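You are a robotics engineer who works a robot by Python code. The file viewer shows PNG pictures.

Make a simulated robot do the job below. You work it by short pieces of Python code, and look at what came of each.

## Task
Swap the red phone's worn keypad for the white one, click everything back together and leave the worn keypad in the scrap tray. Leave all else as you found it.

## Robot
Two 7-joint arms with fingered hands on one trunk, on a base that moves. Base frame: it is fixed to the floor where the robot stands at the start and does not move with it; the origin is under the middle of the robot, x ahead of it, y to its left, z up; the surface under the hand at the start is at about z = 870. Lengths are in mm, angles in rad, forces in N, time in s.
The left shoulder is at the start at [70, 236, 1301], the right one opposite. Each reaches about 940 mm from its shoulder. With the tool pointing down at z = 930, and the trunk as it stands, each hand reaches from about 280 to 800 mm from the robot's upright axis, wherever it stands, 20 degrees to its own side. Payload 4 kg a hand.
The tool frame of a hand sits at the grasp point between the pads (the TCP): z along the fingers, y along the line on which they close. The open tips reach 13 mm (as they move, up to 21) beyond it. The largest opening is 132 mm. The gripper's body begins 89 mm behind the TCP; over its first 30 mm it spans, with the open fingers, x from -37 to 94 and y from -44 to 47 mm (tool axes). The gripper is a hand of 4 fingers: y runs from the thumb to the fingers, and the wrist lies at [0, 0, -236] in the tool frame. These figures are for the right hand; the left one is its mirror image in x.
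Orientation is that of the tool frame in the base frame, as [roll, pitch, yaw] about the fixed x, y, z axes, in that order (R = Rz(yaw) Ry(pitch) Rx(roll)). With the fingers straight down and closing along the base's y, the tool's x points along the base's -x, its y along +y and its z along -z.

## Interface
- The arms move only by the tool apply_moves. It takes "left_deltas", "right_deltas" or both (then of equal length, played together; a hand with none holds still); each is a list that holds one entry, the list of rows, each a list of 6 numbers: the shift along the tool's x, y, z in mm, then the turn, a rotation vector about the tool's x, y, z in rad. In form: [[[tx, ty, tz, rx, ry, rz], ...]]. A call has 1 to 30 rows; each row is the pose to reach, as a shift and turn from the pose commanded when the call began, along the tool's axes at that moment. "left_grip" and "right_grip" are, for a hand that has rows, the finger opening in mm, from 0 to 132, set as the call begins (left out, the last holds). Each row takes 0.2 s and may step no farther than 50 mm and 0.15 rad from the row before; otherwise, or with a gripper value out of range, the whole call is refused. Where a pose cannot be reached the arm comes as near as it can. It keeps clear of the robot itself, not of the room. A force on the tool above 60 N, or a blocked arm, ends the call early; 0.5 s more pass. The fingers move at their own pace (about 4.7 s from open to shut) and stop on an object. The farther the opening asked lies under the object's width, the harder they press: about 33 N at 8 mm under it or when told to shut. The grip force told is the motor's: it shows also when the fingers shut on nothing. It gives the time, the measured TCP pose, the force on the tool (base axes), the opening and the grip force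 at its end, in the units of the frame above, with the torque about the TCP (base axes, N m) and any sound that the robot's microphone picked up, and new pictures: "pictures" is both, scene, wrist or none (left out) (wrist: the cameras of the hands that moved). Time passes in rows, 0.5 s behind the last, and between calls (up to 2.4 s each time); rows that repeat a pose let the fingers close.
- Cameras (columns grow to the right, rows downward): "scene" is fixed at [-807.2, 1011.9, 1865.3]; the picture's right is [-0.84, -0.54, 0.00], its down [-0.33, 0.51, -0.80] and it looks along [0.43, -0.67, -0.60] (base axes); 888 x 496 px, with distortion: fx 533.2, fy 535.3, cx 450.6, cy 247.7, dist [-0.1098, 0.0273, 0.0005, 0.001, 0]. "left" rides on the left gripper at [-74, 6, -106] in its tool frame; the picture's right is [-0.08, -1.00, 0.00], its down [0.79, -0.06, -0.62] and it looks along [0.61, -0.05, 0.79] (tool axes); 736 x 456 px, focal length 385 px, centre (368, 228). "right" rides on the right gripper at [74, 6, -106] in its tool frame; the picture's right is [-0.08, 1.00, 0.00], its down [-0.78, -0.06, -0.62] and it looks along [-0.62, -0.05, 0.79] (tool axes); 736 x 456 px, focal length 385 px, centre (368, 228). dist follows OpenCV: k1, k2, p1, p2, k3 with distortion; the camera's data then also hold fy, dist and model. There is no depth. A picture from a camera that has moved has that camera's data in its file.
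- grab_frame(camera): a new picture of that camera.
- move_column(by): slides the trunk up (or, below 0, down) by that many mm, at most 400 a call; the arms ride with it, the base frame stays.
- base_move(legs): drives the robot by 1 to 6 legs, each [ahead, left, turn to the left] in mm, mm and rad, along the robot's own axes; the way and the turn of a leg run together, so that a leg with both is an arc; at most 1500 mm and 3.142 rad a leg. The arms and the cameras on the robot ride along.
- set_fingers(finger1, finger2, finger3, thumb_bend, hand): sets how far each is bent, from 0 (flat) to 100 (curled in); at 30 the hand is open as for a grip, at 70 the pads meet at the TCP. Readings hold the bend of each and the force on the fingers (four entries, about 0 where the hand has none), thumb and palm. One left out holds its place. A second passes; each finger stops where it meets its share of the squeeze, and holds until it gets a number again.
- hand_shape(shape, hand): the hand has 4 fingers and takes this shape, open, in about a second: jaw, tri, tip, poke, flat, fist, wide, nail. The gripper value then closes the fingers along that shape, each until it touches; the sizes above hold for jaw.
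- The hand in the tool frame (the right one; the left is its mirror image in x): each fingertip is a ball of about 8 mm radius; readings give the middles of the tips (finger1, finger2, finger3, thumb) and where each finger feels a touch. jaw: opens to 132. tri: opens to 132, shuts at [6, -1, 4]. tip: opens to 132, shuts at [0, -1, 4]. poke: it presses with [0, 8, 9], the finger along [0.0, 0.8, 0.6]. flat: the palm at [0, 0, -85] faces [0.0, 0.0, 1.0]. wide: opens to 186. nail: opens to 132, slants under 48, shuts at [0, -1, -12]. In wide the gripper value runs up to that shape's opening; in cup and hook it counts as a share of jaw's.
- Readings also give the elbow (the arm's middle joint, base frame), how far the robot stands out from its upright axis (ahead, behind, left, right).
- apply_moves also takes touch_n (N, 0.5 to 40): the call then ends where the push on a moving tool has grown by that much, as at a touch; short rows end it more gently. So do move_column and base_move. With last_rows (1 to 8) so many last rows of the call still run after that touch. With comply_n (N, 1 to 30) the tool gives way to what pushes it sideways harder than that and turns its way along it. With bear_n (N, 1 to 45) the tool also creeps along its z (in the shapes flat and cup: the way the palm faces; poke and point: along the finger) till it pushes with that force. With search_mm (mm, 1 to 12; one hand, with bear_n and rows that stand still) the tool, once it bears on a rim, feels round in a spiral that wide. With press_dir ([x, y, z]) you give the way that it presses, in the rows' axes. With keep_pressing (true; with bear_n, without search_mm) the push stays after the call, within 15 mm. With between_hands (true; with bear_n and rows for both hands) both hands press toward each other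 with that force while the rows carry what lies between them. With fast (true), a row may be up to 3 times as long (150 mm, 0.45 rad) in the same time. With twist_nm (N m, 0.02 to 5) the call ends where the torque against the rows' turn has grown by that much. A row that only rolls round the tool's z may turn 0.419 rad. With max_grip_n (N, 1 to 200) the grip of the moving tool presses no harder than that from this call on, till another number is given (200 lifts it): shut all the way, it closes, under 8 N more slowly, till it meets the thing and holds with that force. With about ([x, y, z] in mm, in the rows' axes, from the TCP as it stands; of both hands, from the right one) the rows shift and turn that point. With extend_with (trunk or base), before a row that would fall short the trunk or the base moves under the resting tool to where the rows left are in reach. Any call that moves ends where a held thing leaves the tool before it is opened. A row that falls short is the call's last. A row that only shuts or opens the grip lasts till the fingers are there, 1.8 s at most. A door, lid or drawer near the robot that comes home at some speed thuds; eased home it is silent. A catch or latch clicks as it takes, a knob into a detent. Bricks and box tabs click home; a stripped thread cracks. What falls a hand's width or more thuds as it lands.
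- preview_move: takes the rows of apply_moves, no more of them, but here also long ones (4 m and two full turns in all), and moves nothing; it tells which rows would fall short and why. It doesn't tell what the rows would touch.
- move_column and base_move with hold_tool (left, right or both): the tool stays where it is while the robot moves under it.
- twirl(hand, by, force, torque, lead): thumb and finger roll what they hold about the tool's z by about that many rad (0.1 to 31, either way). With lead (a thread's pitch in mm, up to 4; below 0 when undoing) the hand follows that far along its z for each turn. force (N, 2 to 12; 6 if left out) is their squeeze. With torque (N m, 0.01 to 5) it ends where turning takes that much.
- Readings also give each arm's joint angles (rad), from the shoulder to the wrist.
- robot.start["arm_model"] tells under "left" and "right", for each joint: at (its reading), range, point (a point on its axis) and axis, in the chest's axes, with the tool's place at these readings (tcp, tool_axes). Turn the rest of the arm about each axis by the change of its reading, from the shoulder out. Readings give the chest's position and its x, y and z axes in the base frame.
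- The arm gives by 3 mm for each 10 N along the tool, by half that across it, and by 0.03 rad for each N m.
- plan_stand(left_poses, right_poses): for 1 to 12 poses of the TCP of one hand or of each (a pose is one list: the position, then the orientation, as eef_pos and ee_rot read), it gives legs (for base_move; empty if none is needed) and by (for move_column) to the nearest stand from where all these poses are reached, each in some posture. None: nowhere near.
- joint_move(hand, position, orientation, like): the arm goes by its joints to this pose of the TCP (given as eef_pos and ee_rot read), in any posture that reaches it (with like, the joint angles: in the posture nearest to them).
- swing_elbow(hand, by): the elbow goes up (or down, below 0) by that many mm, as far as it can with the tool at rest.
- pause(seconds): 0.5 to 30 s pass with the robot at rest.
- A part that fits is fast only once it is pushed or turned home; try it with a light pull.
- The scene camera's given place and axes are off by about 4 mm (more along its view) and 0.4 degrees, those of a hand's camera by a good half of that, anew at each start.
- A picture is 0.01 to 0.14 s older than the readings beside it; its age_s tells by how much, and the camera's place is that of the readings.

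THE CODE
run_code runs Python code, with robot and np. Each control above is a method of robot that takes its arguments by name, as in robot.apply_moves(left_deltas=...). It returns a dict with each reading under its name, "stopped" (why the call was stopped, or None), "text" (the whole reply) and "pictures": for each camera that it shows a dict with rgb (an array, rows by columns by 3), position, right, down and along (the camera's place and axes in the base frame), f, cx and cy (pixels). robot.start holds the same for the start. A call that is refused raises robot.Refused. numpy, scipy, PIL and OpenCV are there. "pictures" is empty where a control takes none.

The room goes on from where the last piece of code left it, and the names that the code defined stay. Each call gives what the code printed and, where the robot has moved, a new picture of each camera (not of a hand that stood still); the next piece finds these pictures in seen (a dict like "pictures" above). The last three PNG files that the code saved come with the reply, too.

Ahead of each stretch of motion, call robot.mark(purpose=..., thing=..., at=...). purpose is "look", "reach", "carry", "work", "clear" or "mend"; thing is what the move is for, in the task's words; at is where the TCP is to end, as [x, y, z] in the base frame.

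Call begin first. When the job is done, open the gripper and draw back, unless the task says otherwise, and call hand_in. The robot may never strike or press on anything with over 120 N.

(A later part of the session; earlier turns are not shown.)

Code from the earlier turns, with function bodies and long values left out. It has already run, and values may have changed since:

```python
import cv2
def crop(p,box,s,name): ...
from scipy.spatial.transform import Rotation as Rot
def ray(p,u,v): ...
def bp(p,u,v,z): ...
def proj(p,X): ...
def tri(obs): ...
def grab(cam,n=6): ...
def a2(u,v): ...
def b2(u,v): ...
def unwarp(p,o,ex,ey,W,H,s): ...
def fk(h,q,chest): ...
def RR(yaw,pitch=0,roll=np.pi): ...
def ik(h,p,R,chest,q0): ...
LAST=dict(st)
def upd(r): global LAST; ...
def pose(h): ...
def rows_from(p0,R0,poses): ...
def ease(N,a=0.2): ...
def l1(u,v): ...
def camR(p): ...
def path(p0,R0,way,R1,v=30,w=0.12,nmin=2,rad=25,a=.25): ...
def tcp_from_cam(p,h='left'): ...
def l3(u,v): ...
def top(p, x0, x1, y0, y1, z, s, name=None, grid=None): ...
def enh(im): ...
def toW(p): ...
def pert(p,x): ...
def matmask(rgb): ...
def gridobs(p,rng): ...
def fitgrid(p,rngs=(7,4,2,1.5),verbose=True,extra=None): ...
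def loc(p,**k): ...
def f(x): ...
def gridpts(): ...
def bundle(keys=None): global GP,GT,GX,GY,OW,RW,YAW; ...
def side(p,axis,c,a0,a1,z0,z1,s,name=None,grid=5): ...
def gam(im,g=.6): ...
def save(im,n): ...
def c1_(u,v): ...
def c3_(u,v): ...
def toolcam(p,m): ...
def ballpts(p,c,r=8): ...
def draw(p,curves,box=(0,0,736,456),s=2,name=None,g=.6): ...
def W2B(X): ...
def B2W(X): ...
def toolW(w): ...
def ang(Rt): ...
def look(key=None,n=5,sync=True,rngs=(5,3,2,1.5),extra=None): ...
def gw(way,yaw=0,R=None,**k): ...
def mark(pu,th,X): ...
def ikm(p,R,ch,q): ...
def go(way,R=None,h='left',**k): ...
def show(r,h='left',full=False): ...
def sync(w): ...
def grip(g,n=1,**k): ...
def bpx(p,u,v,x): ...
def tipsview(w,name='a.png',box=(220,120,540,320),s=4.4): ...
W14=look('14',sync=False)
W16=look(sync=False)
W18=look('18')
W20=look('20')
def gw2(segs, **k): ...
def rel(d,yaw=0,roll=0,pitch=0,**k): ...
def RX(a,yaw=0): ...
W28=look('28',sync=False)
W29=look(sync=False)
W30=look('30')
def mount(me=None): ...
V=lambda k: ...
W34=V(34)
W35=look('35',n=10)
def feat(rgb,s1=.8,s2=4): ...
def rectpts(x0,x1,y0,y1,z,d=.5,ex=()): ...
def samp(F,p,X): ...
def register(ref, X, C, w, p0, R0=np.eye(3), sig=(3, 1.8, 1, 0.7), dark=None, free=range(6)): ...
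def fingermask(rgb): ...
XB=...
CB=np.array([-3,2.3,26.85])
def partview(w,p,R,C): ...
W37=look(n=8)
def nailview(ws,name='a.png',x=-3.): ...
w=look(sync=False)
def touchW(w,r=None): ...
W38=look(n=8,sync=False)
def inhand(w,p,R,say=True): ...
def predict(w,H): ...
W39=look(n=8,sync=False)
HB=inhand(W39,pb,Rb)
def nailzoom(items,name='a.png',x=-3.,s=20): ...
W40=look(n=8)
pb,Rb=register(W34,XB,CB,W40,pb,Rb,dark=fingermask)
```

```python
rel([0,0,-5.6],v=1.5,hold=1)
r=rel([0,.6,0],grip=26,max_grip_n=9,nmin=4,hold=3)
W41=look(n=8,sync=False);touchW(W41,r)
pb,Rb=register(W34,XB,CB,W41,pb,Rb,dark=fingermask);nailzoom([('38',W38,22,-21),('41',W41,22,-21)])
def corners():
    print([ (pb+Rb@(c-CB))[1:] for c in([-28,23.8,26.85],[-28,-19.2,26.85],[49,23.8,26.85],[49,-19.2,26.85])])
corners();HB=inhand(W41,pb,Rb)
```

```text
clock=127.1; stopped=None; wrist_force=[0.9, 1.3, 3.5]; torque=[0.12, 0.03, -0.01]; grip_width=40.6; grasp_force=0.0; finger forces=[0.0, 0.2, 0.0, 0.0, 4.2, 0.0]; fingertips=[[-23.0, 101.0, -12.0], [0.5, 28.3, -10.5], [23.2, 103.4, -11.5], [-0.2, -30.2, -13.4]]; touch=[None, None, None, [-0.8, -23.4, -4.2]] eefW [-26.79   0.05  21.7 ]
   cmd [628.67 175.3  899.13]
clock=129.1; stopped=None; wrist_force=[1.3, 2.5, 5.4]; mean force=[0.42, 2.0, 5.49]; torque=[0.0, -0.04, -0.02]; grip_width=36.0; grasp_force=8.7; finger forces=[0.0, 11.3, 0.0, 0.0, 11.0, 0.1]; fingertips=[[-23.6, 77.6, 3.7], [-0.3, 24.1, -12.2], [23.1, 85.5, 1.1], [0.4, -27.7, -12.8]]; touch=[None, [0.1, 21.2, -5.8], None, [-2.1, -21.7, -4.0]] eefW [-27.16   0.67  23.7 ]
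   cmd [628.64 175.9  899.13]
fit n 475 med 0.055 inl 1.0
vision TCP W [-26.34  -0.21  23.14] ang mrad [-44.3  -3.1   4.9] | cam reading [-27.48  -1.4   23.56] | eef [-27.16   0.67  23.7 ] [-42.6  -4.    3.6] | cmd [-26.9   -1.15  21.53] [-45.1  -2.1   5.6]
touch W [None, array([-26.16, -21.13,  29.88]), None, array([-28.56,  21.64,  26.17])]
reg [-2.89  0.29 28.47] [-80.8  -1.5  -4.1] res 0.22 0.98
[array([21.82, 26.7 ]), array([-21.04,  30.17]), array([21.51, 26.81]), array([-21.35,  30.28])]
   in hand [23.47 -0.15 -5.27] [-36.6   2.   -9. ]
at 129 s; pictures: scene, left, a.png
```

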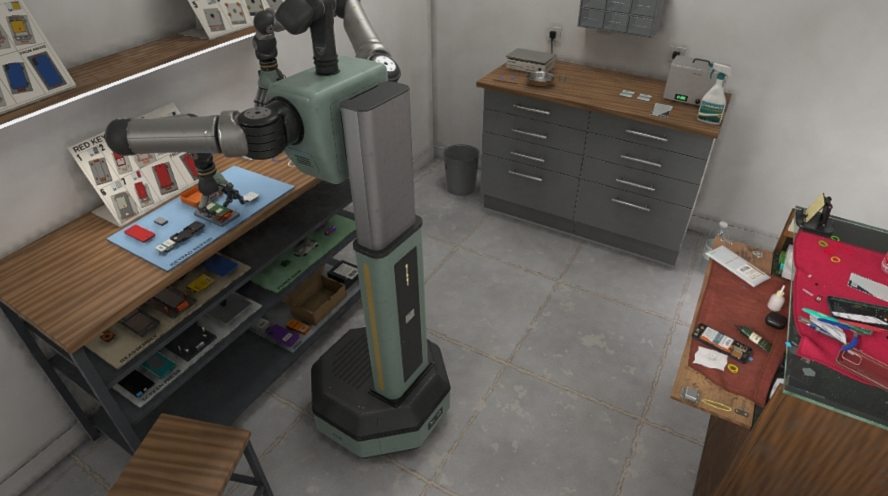

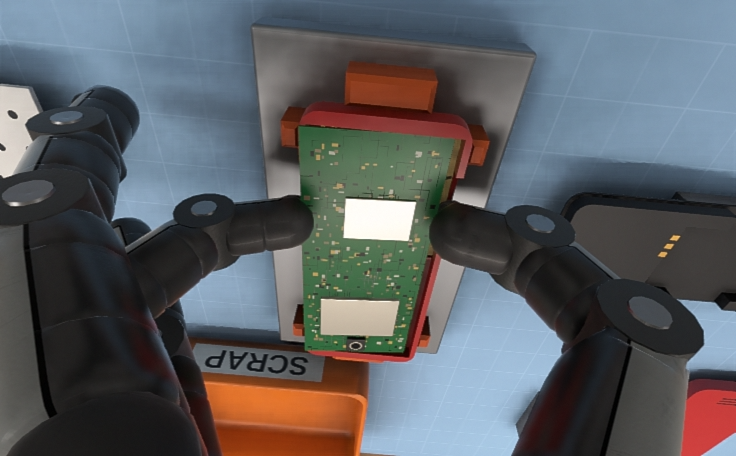

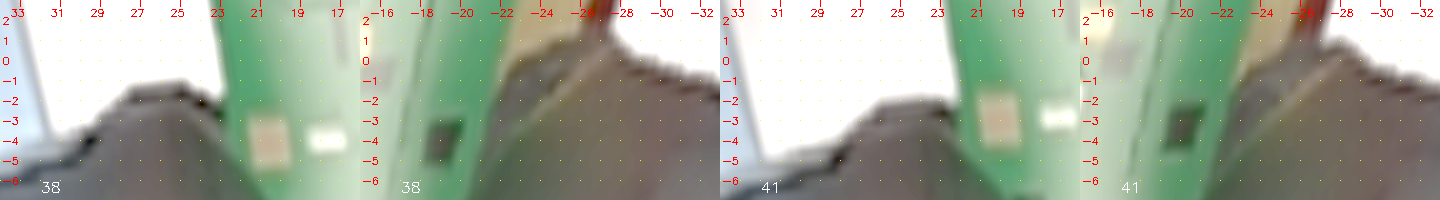

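```python
mark('work',"red phone's board",[-26.8,-.5,27])
r=rel([0,.4,5],v=1.3,hold=0)
W42=look(n=8,sync=False);touchW(W42,r)
pb,Rb=register(W34,XB,CB,W42,*predict(W42,HB),dark=fingermask,sig=(5,3,1.8,1,.7));nailzoom([('41',W41,22,-21),('42',W42,22,-21)])
corners();HB=inhand(W42,pb,Rb)
```

```text
clock=130.3; stopped=None; wrist_force=[2.3, 0.8, -1.1]; torque=[-0.02, -0.04, 0.0]; grip_width=34.7; grasp_force=9.4; finger forces=[0.0, 11.4, 0.0, 0.0, 6.6, 0.0]; fingertips=[[-23.6, 77.6, 3.7], [0.2, 24.9, -11.3], [23.1, 85.5, 1.1], [0.3, -28.0, -12.2]]; touch=[None, [-1.9, 22.2, -4.4], None, [-1.9, -21.0, -2.8]] eefW [-26.38   0.13  25.6 ]
   cmd [628.62 176.3  904.13]
fit n 490 med 0.053 inl 0.99
vision TCP W [-26.91  -1.23  25.14] ang mrad [-45.7  -2.7   5.7] | cam reading [-25.84  -1.55  25.45] | eef [-26.38   0.13  25.6 ] [-44.6   0.    6.6] | cmd [-26.9   -0.75  26.53] [-45.1  -2.1   5.6]
touch W [None, array([-28.7 , -23.22,  30.55]), None, array([-28.93,  19.86,  26.97])]
reg [-3.39 -1.41 29.84] [-70.3  -4.1  -3.4] res 0.24 0.98
[array([20.12, 28.22]), array([-22.77,  31.24]), array([19.85, 28.54]), array([-23.04,  31.56])]
   in hand [23.53  0.52 -4.61] [-24.6  -1.1  -9.2]
at 130 s; pictures: scene, a.png
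```

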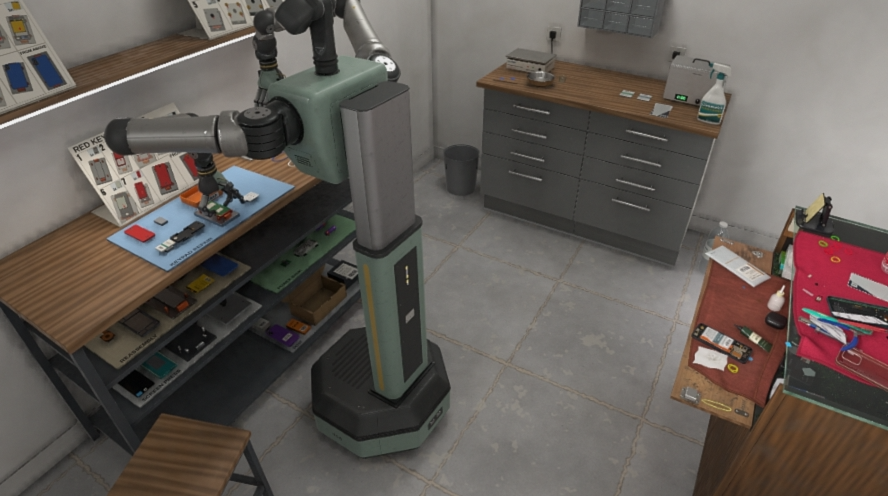

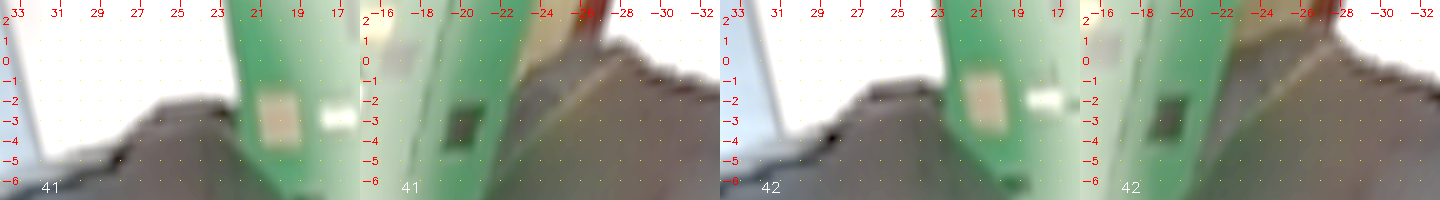

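```python
r=rel([[.6,0,1],[.7,0,7]],v=1.5,hold=1)
W43=look(n=8,sync=False);touchW(W43,r)
pb,Rb=register(W34,XB,CB,W43,*predict(W43,HB),dark=fingermask,sig=(5,3,1.8,1,.7));nailzoom([('42',W42,22,-21),('43',W43,22,-21)])
corners();HB=inhand(W43,pb,Rb)
```

```text
clock=131.3; stopped=stopped in row 4 (left hand): the held thing left the tool; the commanded pose is now the measured one; wrist_force=[0.2, -0.1, 0.3]; torque=[-0.03, -0.03, -0.01]; grip_width=22.5; grasp_force=0.0; finger forces=[0.1, 0.0, 0.0, 0.0, 0.0, 0.1]; fingertips=[[-22.7, 87.9, -2.1], [-0.3, 16.1, -12.5], [23.4, 89.7, -1.2], [0.2, -20.9, -13.8]] eefW [-26.09   0.02  31.6 ]
   EXTRA {'stopped in row 4 (left hand)': 'the held thing left the tool; the commanded pose is now the measured one'}
   cmd [629.4 177.1 909.2]
fit n 506 med 0.049 inl 1.0
vision TCP W [-26.85  -0.57  30.91] ang mrad [-45.2  -1.4   5.2] | cam reading [-26.81  -0.88  31.52] | eef [-26.09   0.02  31.6 ] [-44.6   0.    6.6] | cmd [-26.09   0.02  31.6 ] [-44.6   0.    6.6]
reg [-4.25 -1.26 29.93] [-80.7  35.6  57.1] res 0.35 0.84
[array([18.7 , 29.09]), array([-24.08,  32.55]), array([23.1 , 26.35]), array([-19.68,  29.82])]
   in hand [22.59  0.76  1.05] [-35.4  34.6  53.6]
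at 131 s; pictures: scene, left, a.png
```

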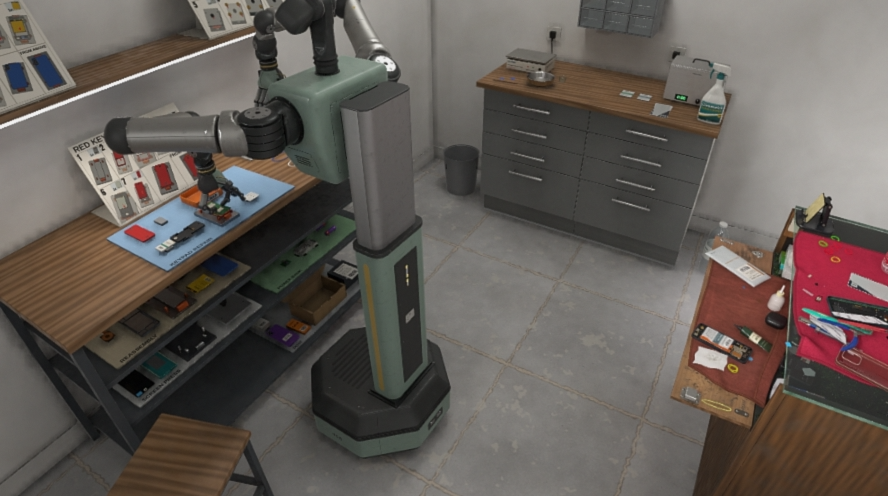

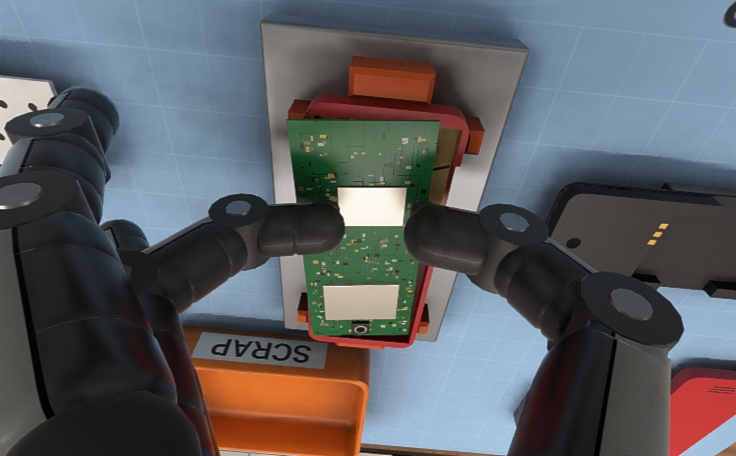

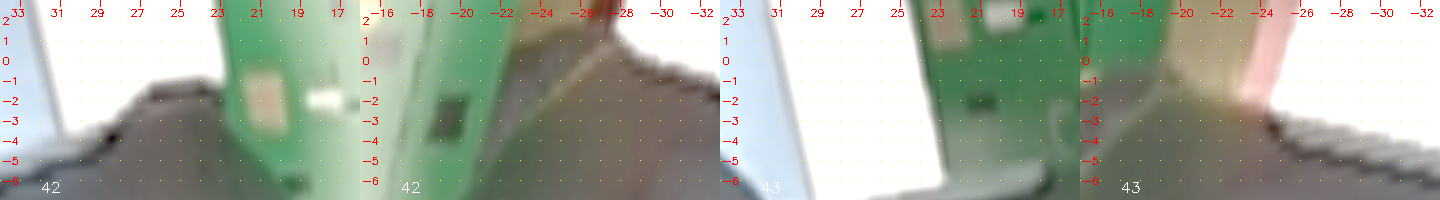

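```python
sync(W43)
def RE(roll=0,pitch=0,yaw=0): return Rot.from_euler('xyz',[roll,pitch,yaw]).as_matrix()@RR(0)
mark('mend',"red phone's board",[-26,-3.3,22.6])
gw([[-26.5,-1.5,33],[-26,-3,32.5],[-26,-3,29]],R=RE(-.005,.03,.055),grip=46,nmin=7,hold=0)
W44=look(n=8)
pb,Rb=register(W34,XB,CB,W44,pb,Rb,dark=fingermask);corners()
nailzoom([('40',W40,23,-23),('44',W44,25,-25)])
save(np.hstack([gam(top(w_,-65,60,-30,32,z,8,grid=10),.7) for w_,z in((partview(W44,pb,Rb,CB),26.85),(W44,29.4))]),'b.png')
```

```text
clock=133.1; stopped=None; wrist_force=[-0.4, -0.3, 0.6]; torque=[-0.01, -0.01, -0.02]; grip_width=43.4; grasp_force=0.0; finger forces=[0.0, 0.1, 0.0, 0.0, 0.0, 0.0]; fingertips=[[-22.8, 100.5, -11.2], [0.2, 31.5, -11.0], [23.1, 100.4, -9.8], [0.0, -33.3, -12.7]] eefW [-27.14  -1.13  30.7 ]
   cmd [629.63 174.09 906.6 ]
fit n 526 med 0.042 inl 1.0
vision TCP W [-27.11  -2.82  30.08] ang mrad [-1.3 26.5 57.1] | cam reading [-26.05  -3.11  30.58] | eef [-27.14  -1.13  30.7 ] [-2.6 24.  55.6] | cmd [-26.  -3.  29.] [-5. 30. 55.]
reg [-4.36 -1.26 30.07] [-79.7  36.4  57. ] res 0.21 1.0
[array([18.7 , 29.27]), array([-24.08,  32.69]), array([23.09, 26.47]), array([-19.7 ,  29.89])]
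at 133 s; pictures: scene, left, a.png, b.png
```

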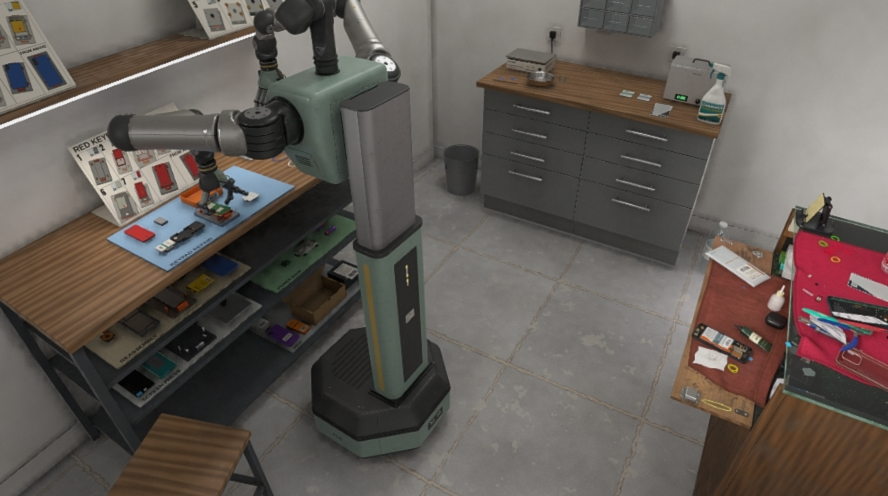

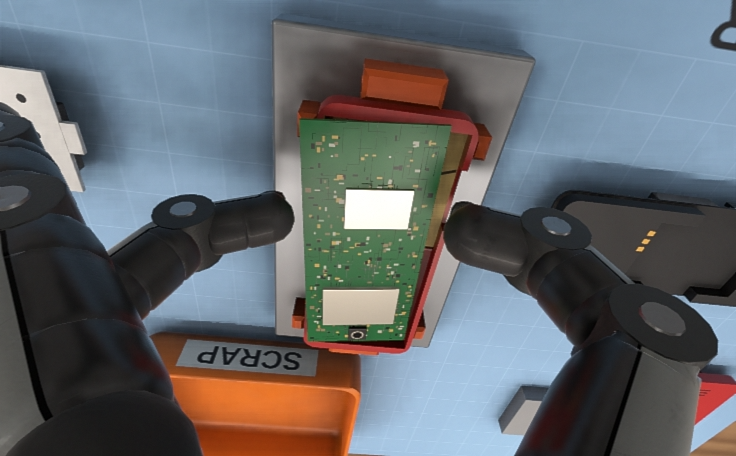

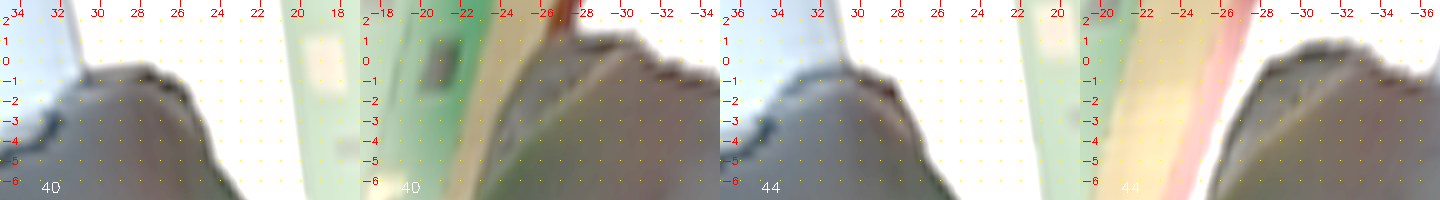

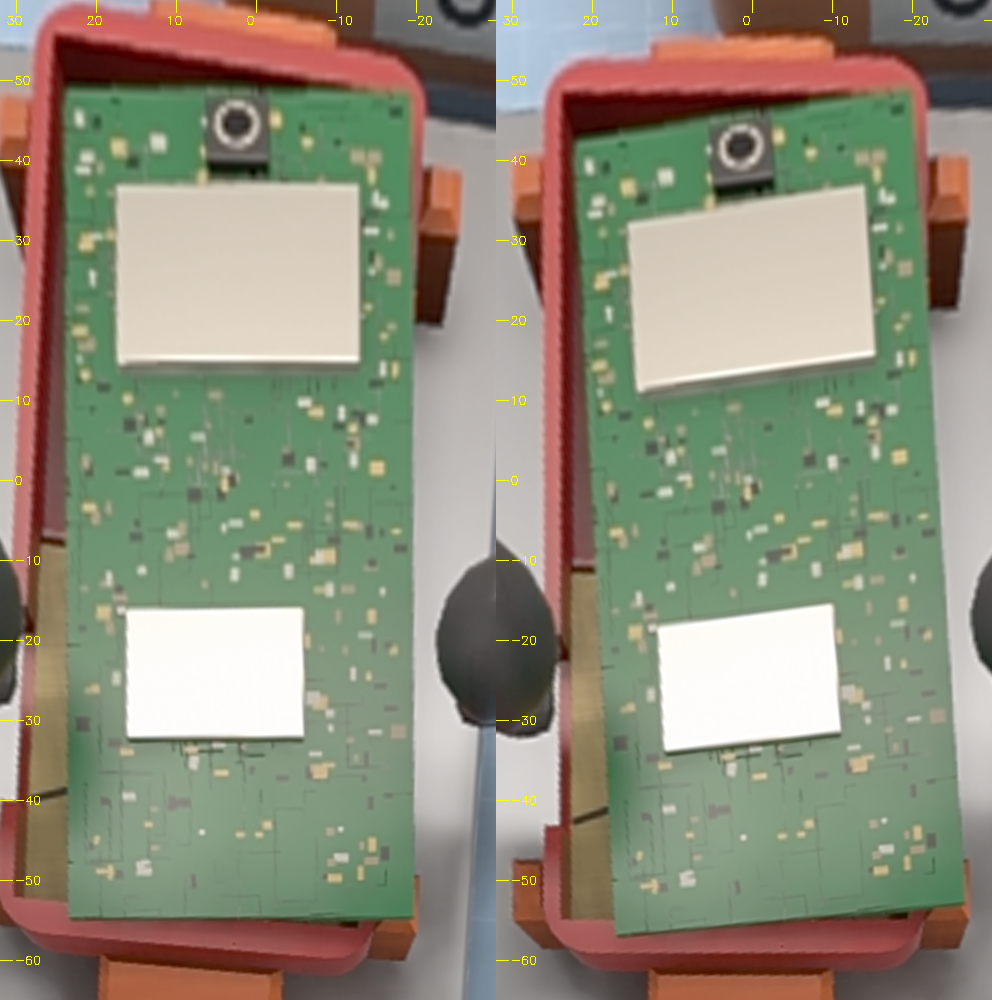

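```python
rel([[.5,-.2,-2],[.5,-.2,-7.1]],roll=.028,v=2,hold=1)
w=look();p,Rt=toolW(w);print('finger centre',p+Rt@[0,28,-11.3],'thumb nail',p+Rt@[0,-21,-2.7])
```

```text
clock=134.3; stopped=None; wrist_force=[-0.8, 0.4, 0.2]; torque=[-0.04, 0.01, 0.02]; grip_width=43.4; grasp_force=0.1; finger forces=[0.0, 0.0, 0.0, 0.0, 0.0, 0.0]; fingertips=[[-22.8, 100.5, -11.2], [0.2, 31.5, -11.0], [23.1, 100.4, -9.8], [0.0, -33.3, -12.7]] eefW [-25.52  -2.71  22.2 ]
   cmd [629.02 174.04 900.58]
fit n 465 med 0.049 inl 1.0
vision TCP W [-25.65  -4.02  22.12] ang mrad [22.1 32.4 57.1] | cam reading [-26.9   -4.57  21.7 ] | eef [-25.52  -2.71  22.2 ] [23.6 32.  56.6] | cmd [-26.61  -3.02  22.98] [26.7 24.9 57.9]
finger centre [-23.69 -32.2   32.79] thumb nail [-26.74  16.88  25.29]
at 134 s; pictures: scene, left
```

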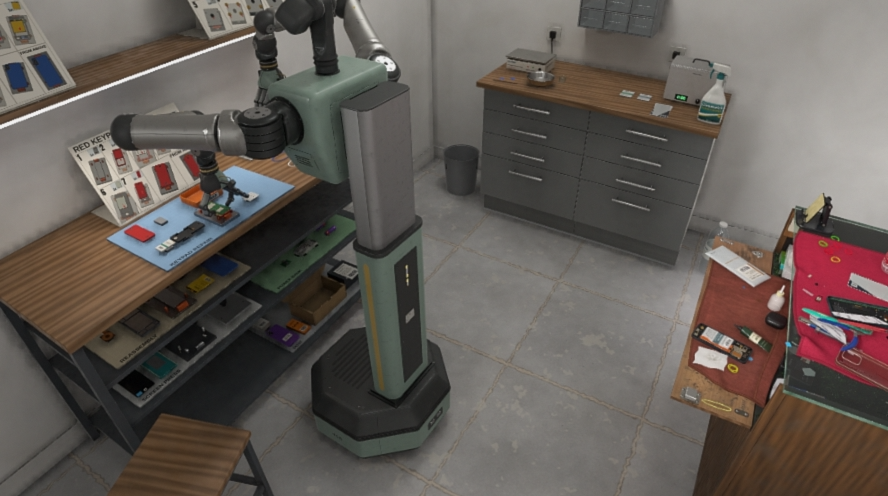

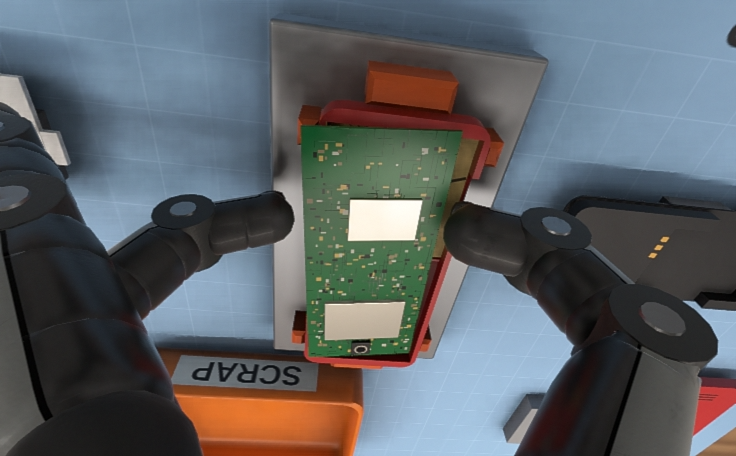

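```python
r=rel([0,0,.6],grip=28,max_grip_n=6.5,nmin=2,hold=6)
W45=look(n=8,sync=False);touchW(W45,r)
pb,Rb=register(W34,XB,CB,W45,pb,Rb,dark=fingermask);nailzoom([('42',W42,22,-21),('45',W45,22,-21)])
corners();HB=inhand(W45,pb,Rb)
```

```text
clock=136.6; stopped=None; wrist_force=[0.1, -2.1, 2.3]; mean force=[-0.14, -0.73, 2.17]; torque=[0.01, 0.01, -0.01]; grip_width=37.3; grasp_force=4.7; finger forces=[0.0, 4.2, 0.1, 0.0, 5.1, 0.0]; fingertips=[[-23.1, 87.9, -1.4], [0.0, 26.3, -11.1], [22.8, 86.4, -1.3], [-0.5, -27.2, -12.8]]; touch=[None, [-0.2, 19.9, -10.3], None, [0.4, -22.9, -4.9]] eefW [-24.71  -2.65  23.  ]
   cmd [630.03 173.08 900.32]
fit n 440 med 0.048 inl 1.0
vision TCP W [-25.54  -3.59  22.98] ang mrad [23.9 31.8 57.5] | cam reading [-25.14  -3.19  22.09] | eef [-24.71  -2.65  23.  ] [25.6 30.  56.6] | cmd [-25.65  -4.02  22.72] [22.1 32.4 57.1]
touch W [None, array([-24.27, -23.69,  32.81]), None, array([-26.28,  19.18,  28.41])]
reg [-4.11 -1.22 30.71] [-115.9   36.8   64.5] res 0.27 0.98
[array([18.48, 29.15]), array([-24.13,  34.12]), array([23.44, 26.32]), array([-19.17,  31.28])]
   in hand [21.27 -1.34 -8.38] [-140.     5.2    6.9]
at 137 s; pictures: scene, left, a.png
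```

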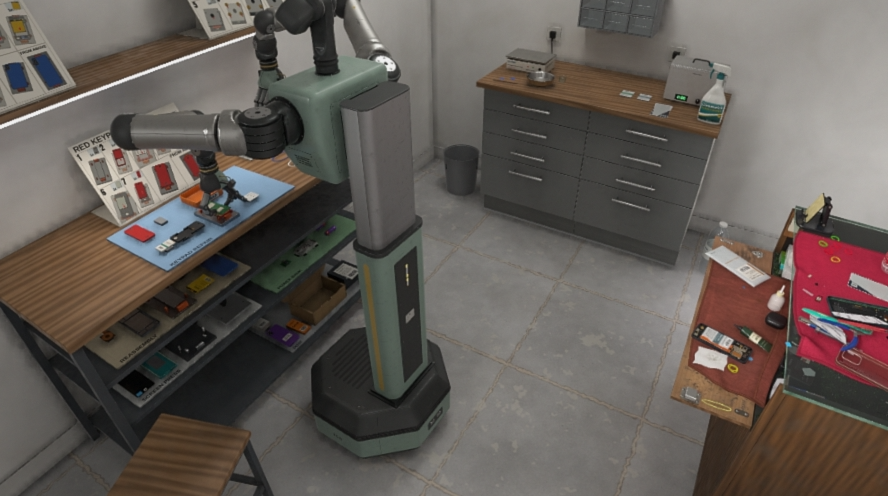

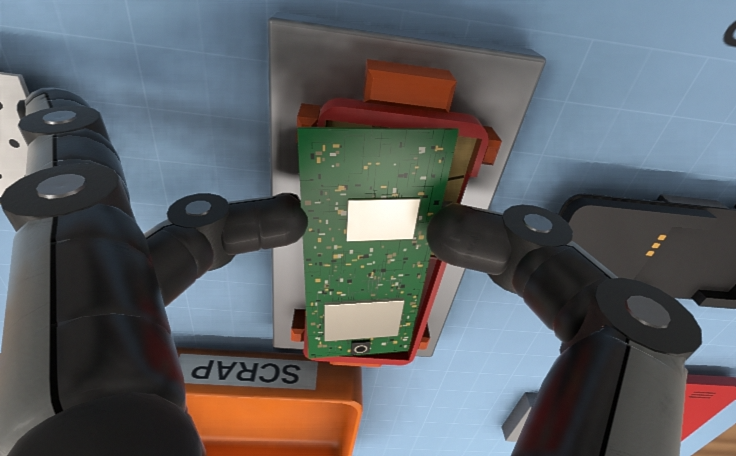

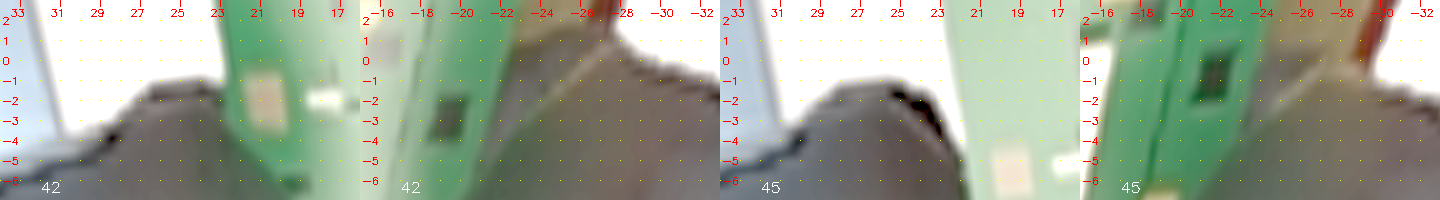

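```python
mark('work',"red phone's board",[-25.6,-3.6,31])
r=rel([0,0,8.5],v=2,hold=1)
W46=look(n=8,sync=False);touchW(W46,r)
pb,Rb=register(W34,XB,CB,W46,*predict(W46,HB),dark=fingermask,sig=(5,3,1.8,1,.7));nailzoom([('45',W45,22,-21),('46',W46,22,-21)])
corners();HB=inhand(W46,pb,Rb)
```

```text
clock=138.2; stopped=stopped in row 7 (left hand): the held thing left the tool; the commanded pose is now the measured one; wrist_force=[-0.8, -0.1, -0.9]; torque=[0.02, 0.04, 0.02]; grip_width=27.1; grasp_force=0.1; finger forces=[0.0, 0.0, 0.0, 0.0, 0.0, 0.0]; fingertips=[[-23.8, 98.0, -8.2], [-0.5, 21.3, -11.0], [22.7, 97.7, -8.7], [0.2, -24.3, -12.9]] eefW [-25.97  -1.69  30.  ]
   EXTRA {'stopped in row 7 (left hand)': 'the held thing left the tool; the commanded pose is now the measured one'}
   cmd [629.6 175.4 907.6]
fit n 510 med 0.05 inl 1.0
vision TCP W [-26.6   -1.9   29.61] ang mrad [22.1 32.1 57.3] | cam reading [-25.89  -2.02  30.49] | eef [-25.97  -1.69  30.  ] [23.6 30.  56.6] | cmd [-25.97  -1.69  30.  ] [23.6 30.  56.6]
reg [-5.67  3.65 30.19] [85.  36.4 -7. ] res 0.24 0.92
[array([25.24, 32.93]), array([-17.6 ,  29.28]), array([24.71, 30.13]), array([-18.14,  26.48])]
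   in hand [21.18 -4.36 -1.17] [ 65.    2.9 -64.3]
at 138 s; pictures: scene, left, a.png
```

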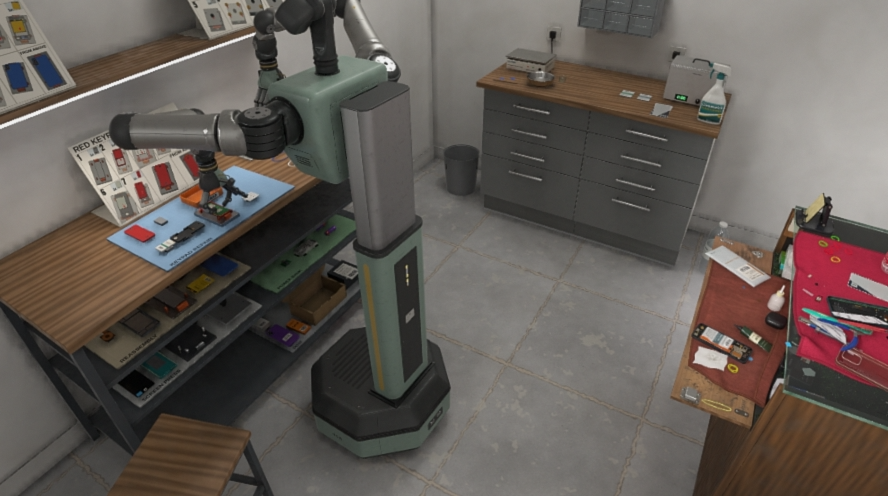

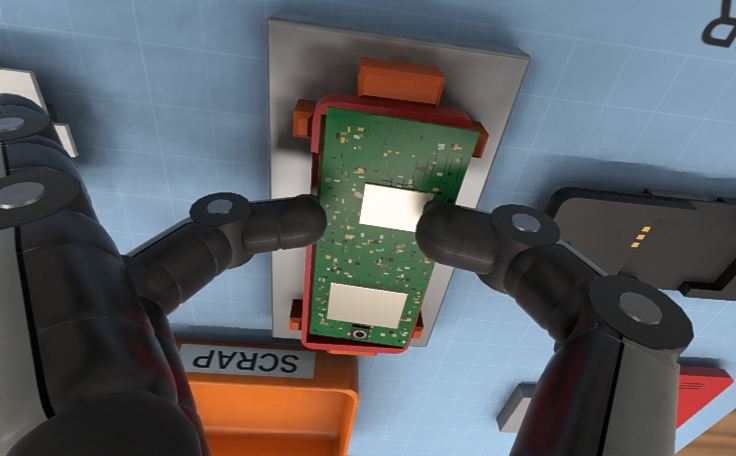

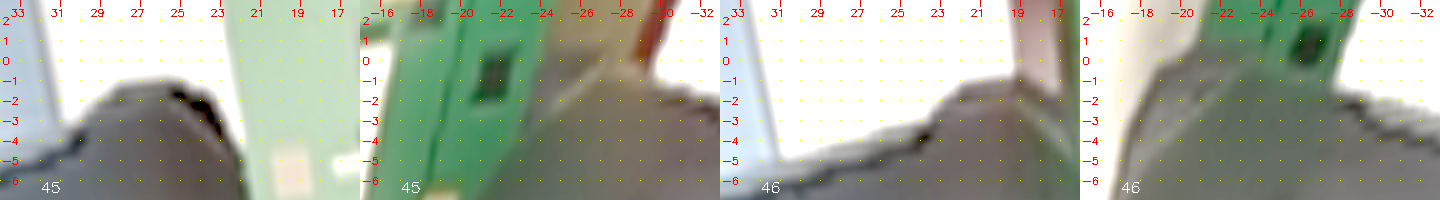

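```python
sync(W46)
mark('mend',"red phone's board",[-27,3.8,36.5])
gw([[-26.6,-1.5,42],[-27,3.8,62]],v=12,quiet=True)
r=upd(robot.hand_shape(shape='tip',hand='left'))
w=look()
gw([-27,3.8,44],grip=54,nmin=13,hold=0)
w=look()
p,Rt=toolW(w);d=np.array([-27,3.85,36.6])-p;d[:2]*=.7
rel([[d[0],d[1],d[2]*.4],d],v=2.5,hold=1)
W47=look();p,Rt=toolW(W47);print('finger centre',p+Rt@[0,29,5],'thumb',p+Rt@[0,-30.3,3.7])
pb,Rb=register(W34,XB,CB,W47,pb,Rb,dark=fingermask);corners()
```

```text
fit n 743 med 0.05 inl 1.0
vision TCP W [-27.7    3.96  63.48] ang mrad [ 0.8  2.3 -1.9] | cam reading [-27.08   4.81  62.38] | eef [-26.78   4.46  63.7 ] [ 1.6  1.  -2.4] | cmd [-27.    3.8  62. ] [0. 0. 0.]
clock=145.1; stopped=None; wrist_force=[0.1, 0.2, -0.3]; torque=[-0.02, -0.04, -0.02]; grip_width=53.5; grasp_force=0.2; finger forces=[0.0, 0.0, 0.1, 0.0, 0.0, 0.0]; fingertips=[[-22.2, 103.1, -13.2], [-0.3, 34.7, 5.3], [24.0, 100.6, -11.4], [-0.1, -37.5, 4.3]] eefW [-27.12   3.77  42.6 ]
   cmd [628.31 180.84 921.6 ]
fit n 567 med 0.056 inl 1.0
vision TCP W [-26.8    3.24  42.15] ang mrad [ 1.1  2.7 -1.8] | cam reading [-26.09   4.51  41.88] | eef [-27.12   3.77  42.6 ] [ 1.6  3.  -0.4] | cmd [-27.    3.8  44. ] [-0.  0. -0.]
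clock=145.9; stopped=None; wrist_force=[0.4, 0.5, -0.4]; torque=[-0.01, 0.0, -0.01]; grip_width=53.5; grasp_force=0.1; finger forces=[0.0, 0.0, 0.0, 0.1, 0.1, 0.0]; fingertips=[[-22.2, 103.1, -13.2], [-0.3, 34.7, 5.3], [24.0, 100.6, -11.4], [-0.1, -37.5, 4.3]] eefW [-26.51   3.94  37.8 ]
   cmd [628.38 180.7  914.2 ]
fit n 546 med 0.053 inl 1.0
vision TCP W [-25.81   3.52  37.41] ang mrad [ 1.   2.1 -1.8] | cam reading [-26.41   3.67  36.95] | eef [-26.51   3.94  37.8 ] [ 1.6  1.  -0.4] | cmd [-26.94   3.67  36.6 ] [ 1.1  2.7 -1.8]
finger centre [-25.88 -25.48  32.38] thumb [-25.76  33.82  33.74]
reg [-5.67  3.65 30.21] [85.  36.7 -7.3] res 0.19 1.0
[array([25.25, 32.95]), array([-17.59,  29.31]), array([24.69, 30.12]), array([-18.15,  26.48])]
at 146 s; pictures: scene, left
```

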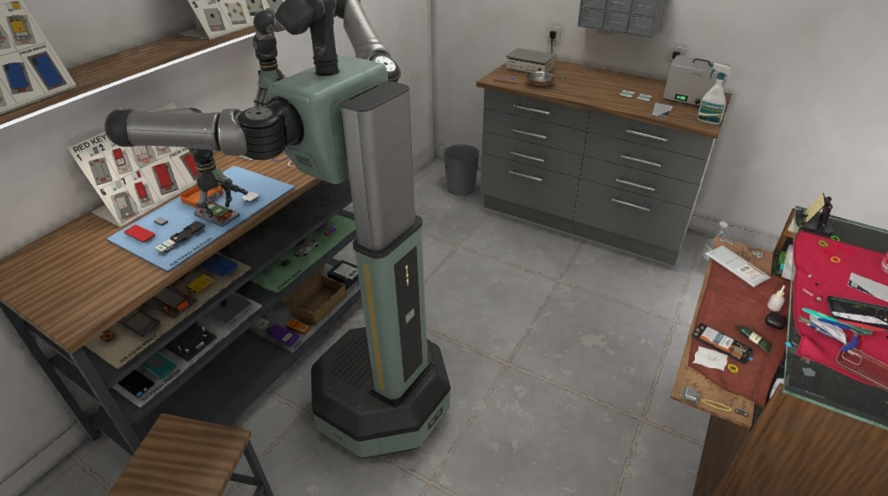

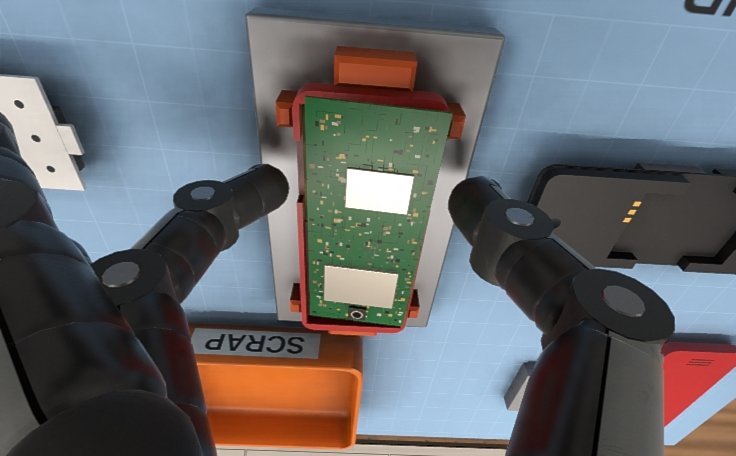

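```python
rel([-1.2,-.2,-1.4],nmin=2)
w=look();p,Rt=toolW(w);print('finger centre',p+Rt@[0,28.6,5.1],'thumb',p+Rt@[0,-30.8,3.9])
if 35.3<p[2]<36.9 and p[0]<-26.4:
    r=grip(32,n=5,max_grip_n=8)
    W48=look(n=8,sync=False);touchW(W48,r)
    pb,Rb=register(W34,XB,CB,W48,pb,Rb,dark=fingermask);corners();HB=inhand(W48,pb,Rb);tipsview(W48)
```

```text
clock=146.6; stopped=None; wrist_force=[0.2, 0.0, 0.1]; torque=[0.0, 0.01, 0.0]; grip_width=53.5; grasp_force=0.1; finger forces=[0.0, 0.0, 0.0, 0.1, 0.1, 0.0]; fingertips=[[-22.2, 103.1, -13.2], [-0.3, 34.7, 5.3], [24.0, 100.6, -11.4], [-0.1, -37.5, 4.3]] eefW [-27.39   4.28  37.2 ]
   cmd [628.33 180.35 913.6 ]
fit n 552 med 0.058 inl 1.0
vision TCP W [-27.48   3.82  35.62] ang mrad [ 0.9  2.2 -1.9] | cam reading [-27.18   3.68  35.42] | eef [-27.39   4.28  37.2 ] [ 1.6  1.  -2.4] | cmd [-27.01   3.32  36.01] [ 1.   2.1 -1.8]
finger centre [-27.54 -24.77  30.5 ] thumb [-27.43  34.63  31.75]
clock=148.7; stopped=None; wrist_force=[0.6, -2.1, 2.1]; mean force=[0.18, -1.43, 1.01]; torque=[-0.1, 0.01, 0.01]; grip_width=34.5; grasp_force=7.9; finger forces=[0.0, 3.9, 0.0, 0.1, 0.4, 0.0]; fingertips=[[-23.3, 95.2, -5.6], [0.3, 25.1, 5.4], [22.3, 95.1, -6.6], [0.4, -26.3, 2.6]]; touch=[None, [-0.7, 23.7, 12.2], None, [-0.2, -21.1, 4.2]] eefW [-27.45   3.08  36.7 ]
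fit n 525 med 0.058 inl 1.0
vision TCP W [-27.48   3.35  36.48] ang mrad [-0.5  1.8 -1.7] | cam reading [-26.73   2.64  36.43] | eef [-27.45   3.08  36.7 ] [ 0.6  1.  -0.4] | cmd [-27.48   3.82  35.62] [ 0.9  2.2 -1.9]
touch W [None, array([-28.24, -20.35,  24.29]), None, array([-27.65,  24.45,  32.27])]
reg [-4.32  2.92 36.29] [404.8  50.3 -49.4] res 0.41 1.0
[array([23.87, 46.  ]), array([-15.56,  29.09]), array([20.07, 42.13]), array([-19.36,  25.22])]
   in hand [23.16  0.39  0.15] [405.4  48.6 -47.7]
at 149 s; pictures: scene, left, a.png
```

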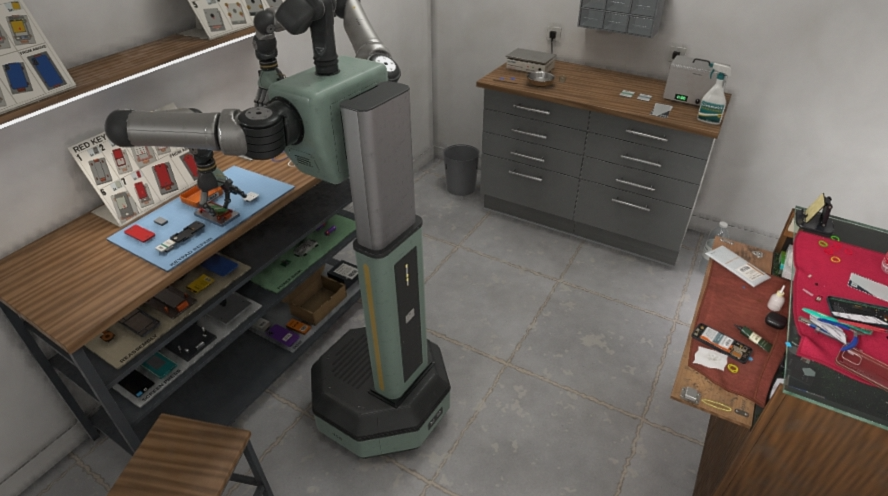

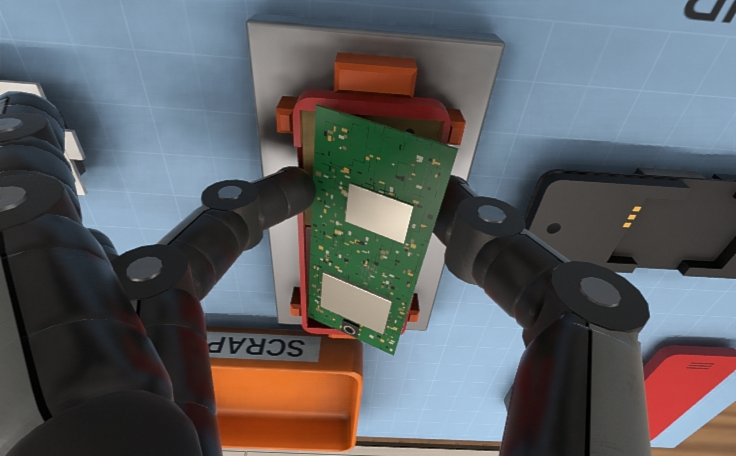

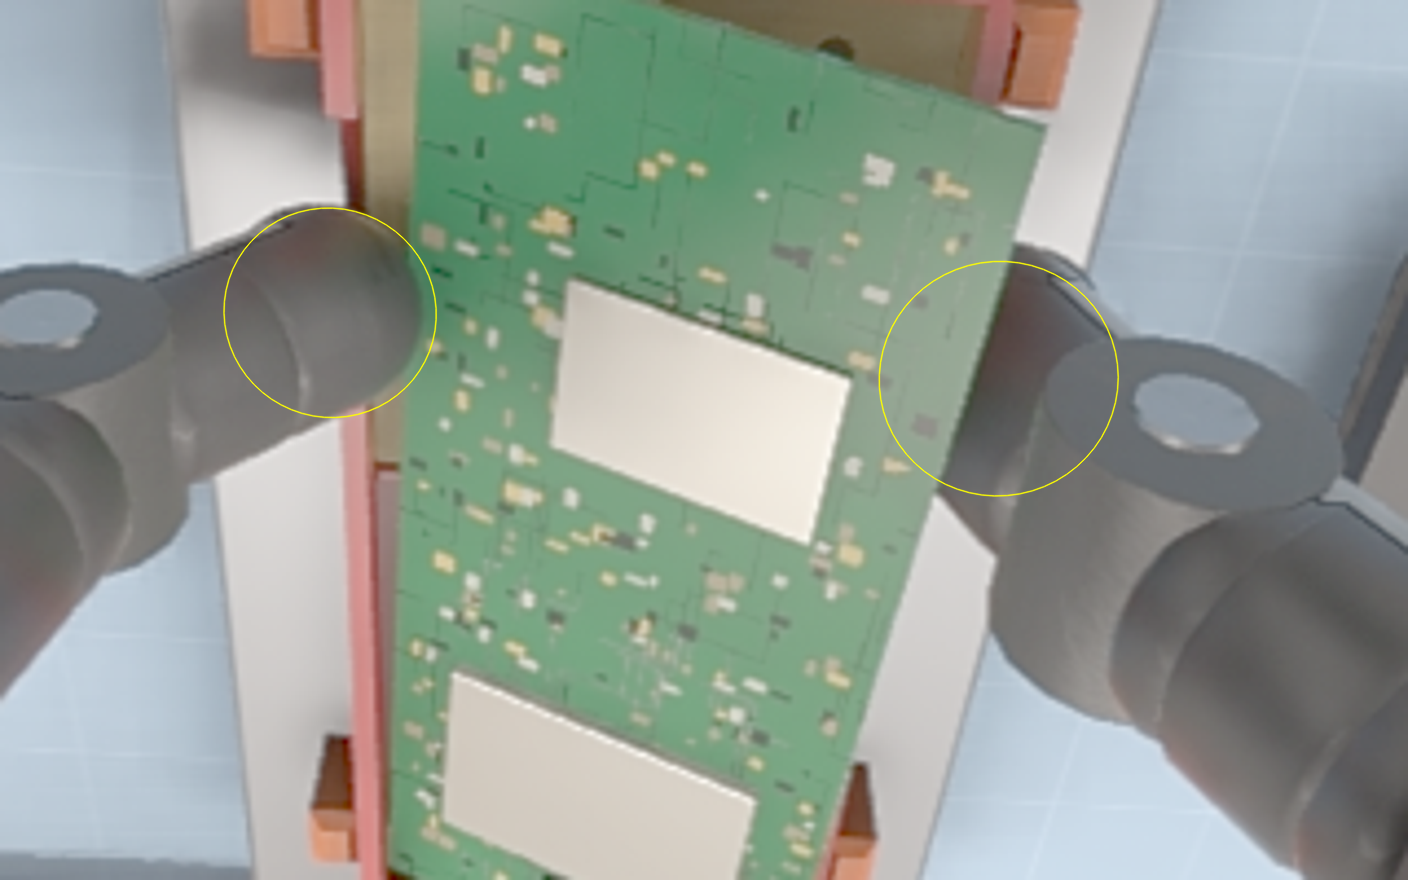

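```python
w=look(n=8,sync=False)
print(np.abs(w['rgb'].astype(int)-W48['rgb']).max())
crop(w,(285,85,485,365),4.5,'a.png')
S=grab('scene');crop(S,(180,185,250,235),14,'c.png')
pb,Rb=register(W34,XB,CB,w,pb,Rb,dark=fingermask,sig=(1.8,1,.7));corners()
save(np.hstack([gam(top(w_,-65,60,-30,32,z,8,grid=10),.7) for w_,z in((W34,26.85),(partview(w,pb,Rb,CB),26.85))]),'b.png')
print(LAST['left_bend'])
```

```text
fit n 528 med 0.056 inl 1.0
vision TCP W [-27.48   3.36  36.48] ang mrad [-0.6  1.7 -1.7] | cam reading [-26.73   2.64  36.43] | eef [-27.45   3.08  36.7 ] [ 0.6  1.  -0.4] | cmd [-27.48   3.82  35.62] [ 0.9  2.2 -1.9]
6
reg [-4.32  2.92 36.29] [404.8  50.3 -49.5] res 0.41 1.0
[array([23.88, 46.  ]), array([-15.56,  29.09]), array([20.08, 42.14]), array([-19.36,  25.22])]
[9.0, 59.0, 8.0, 60.0]
at 149 s; pictures: a.png, c.png, b.png
```

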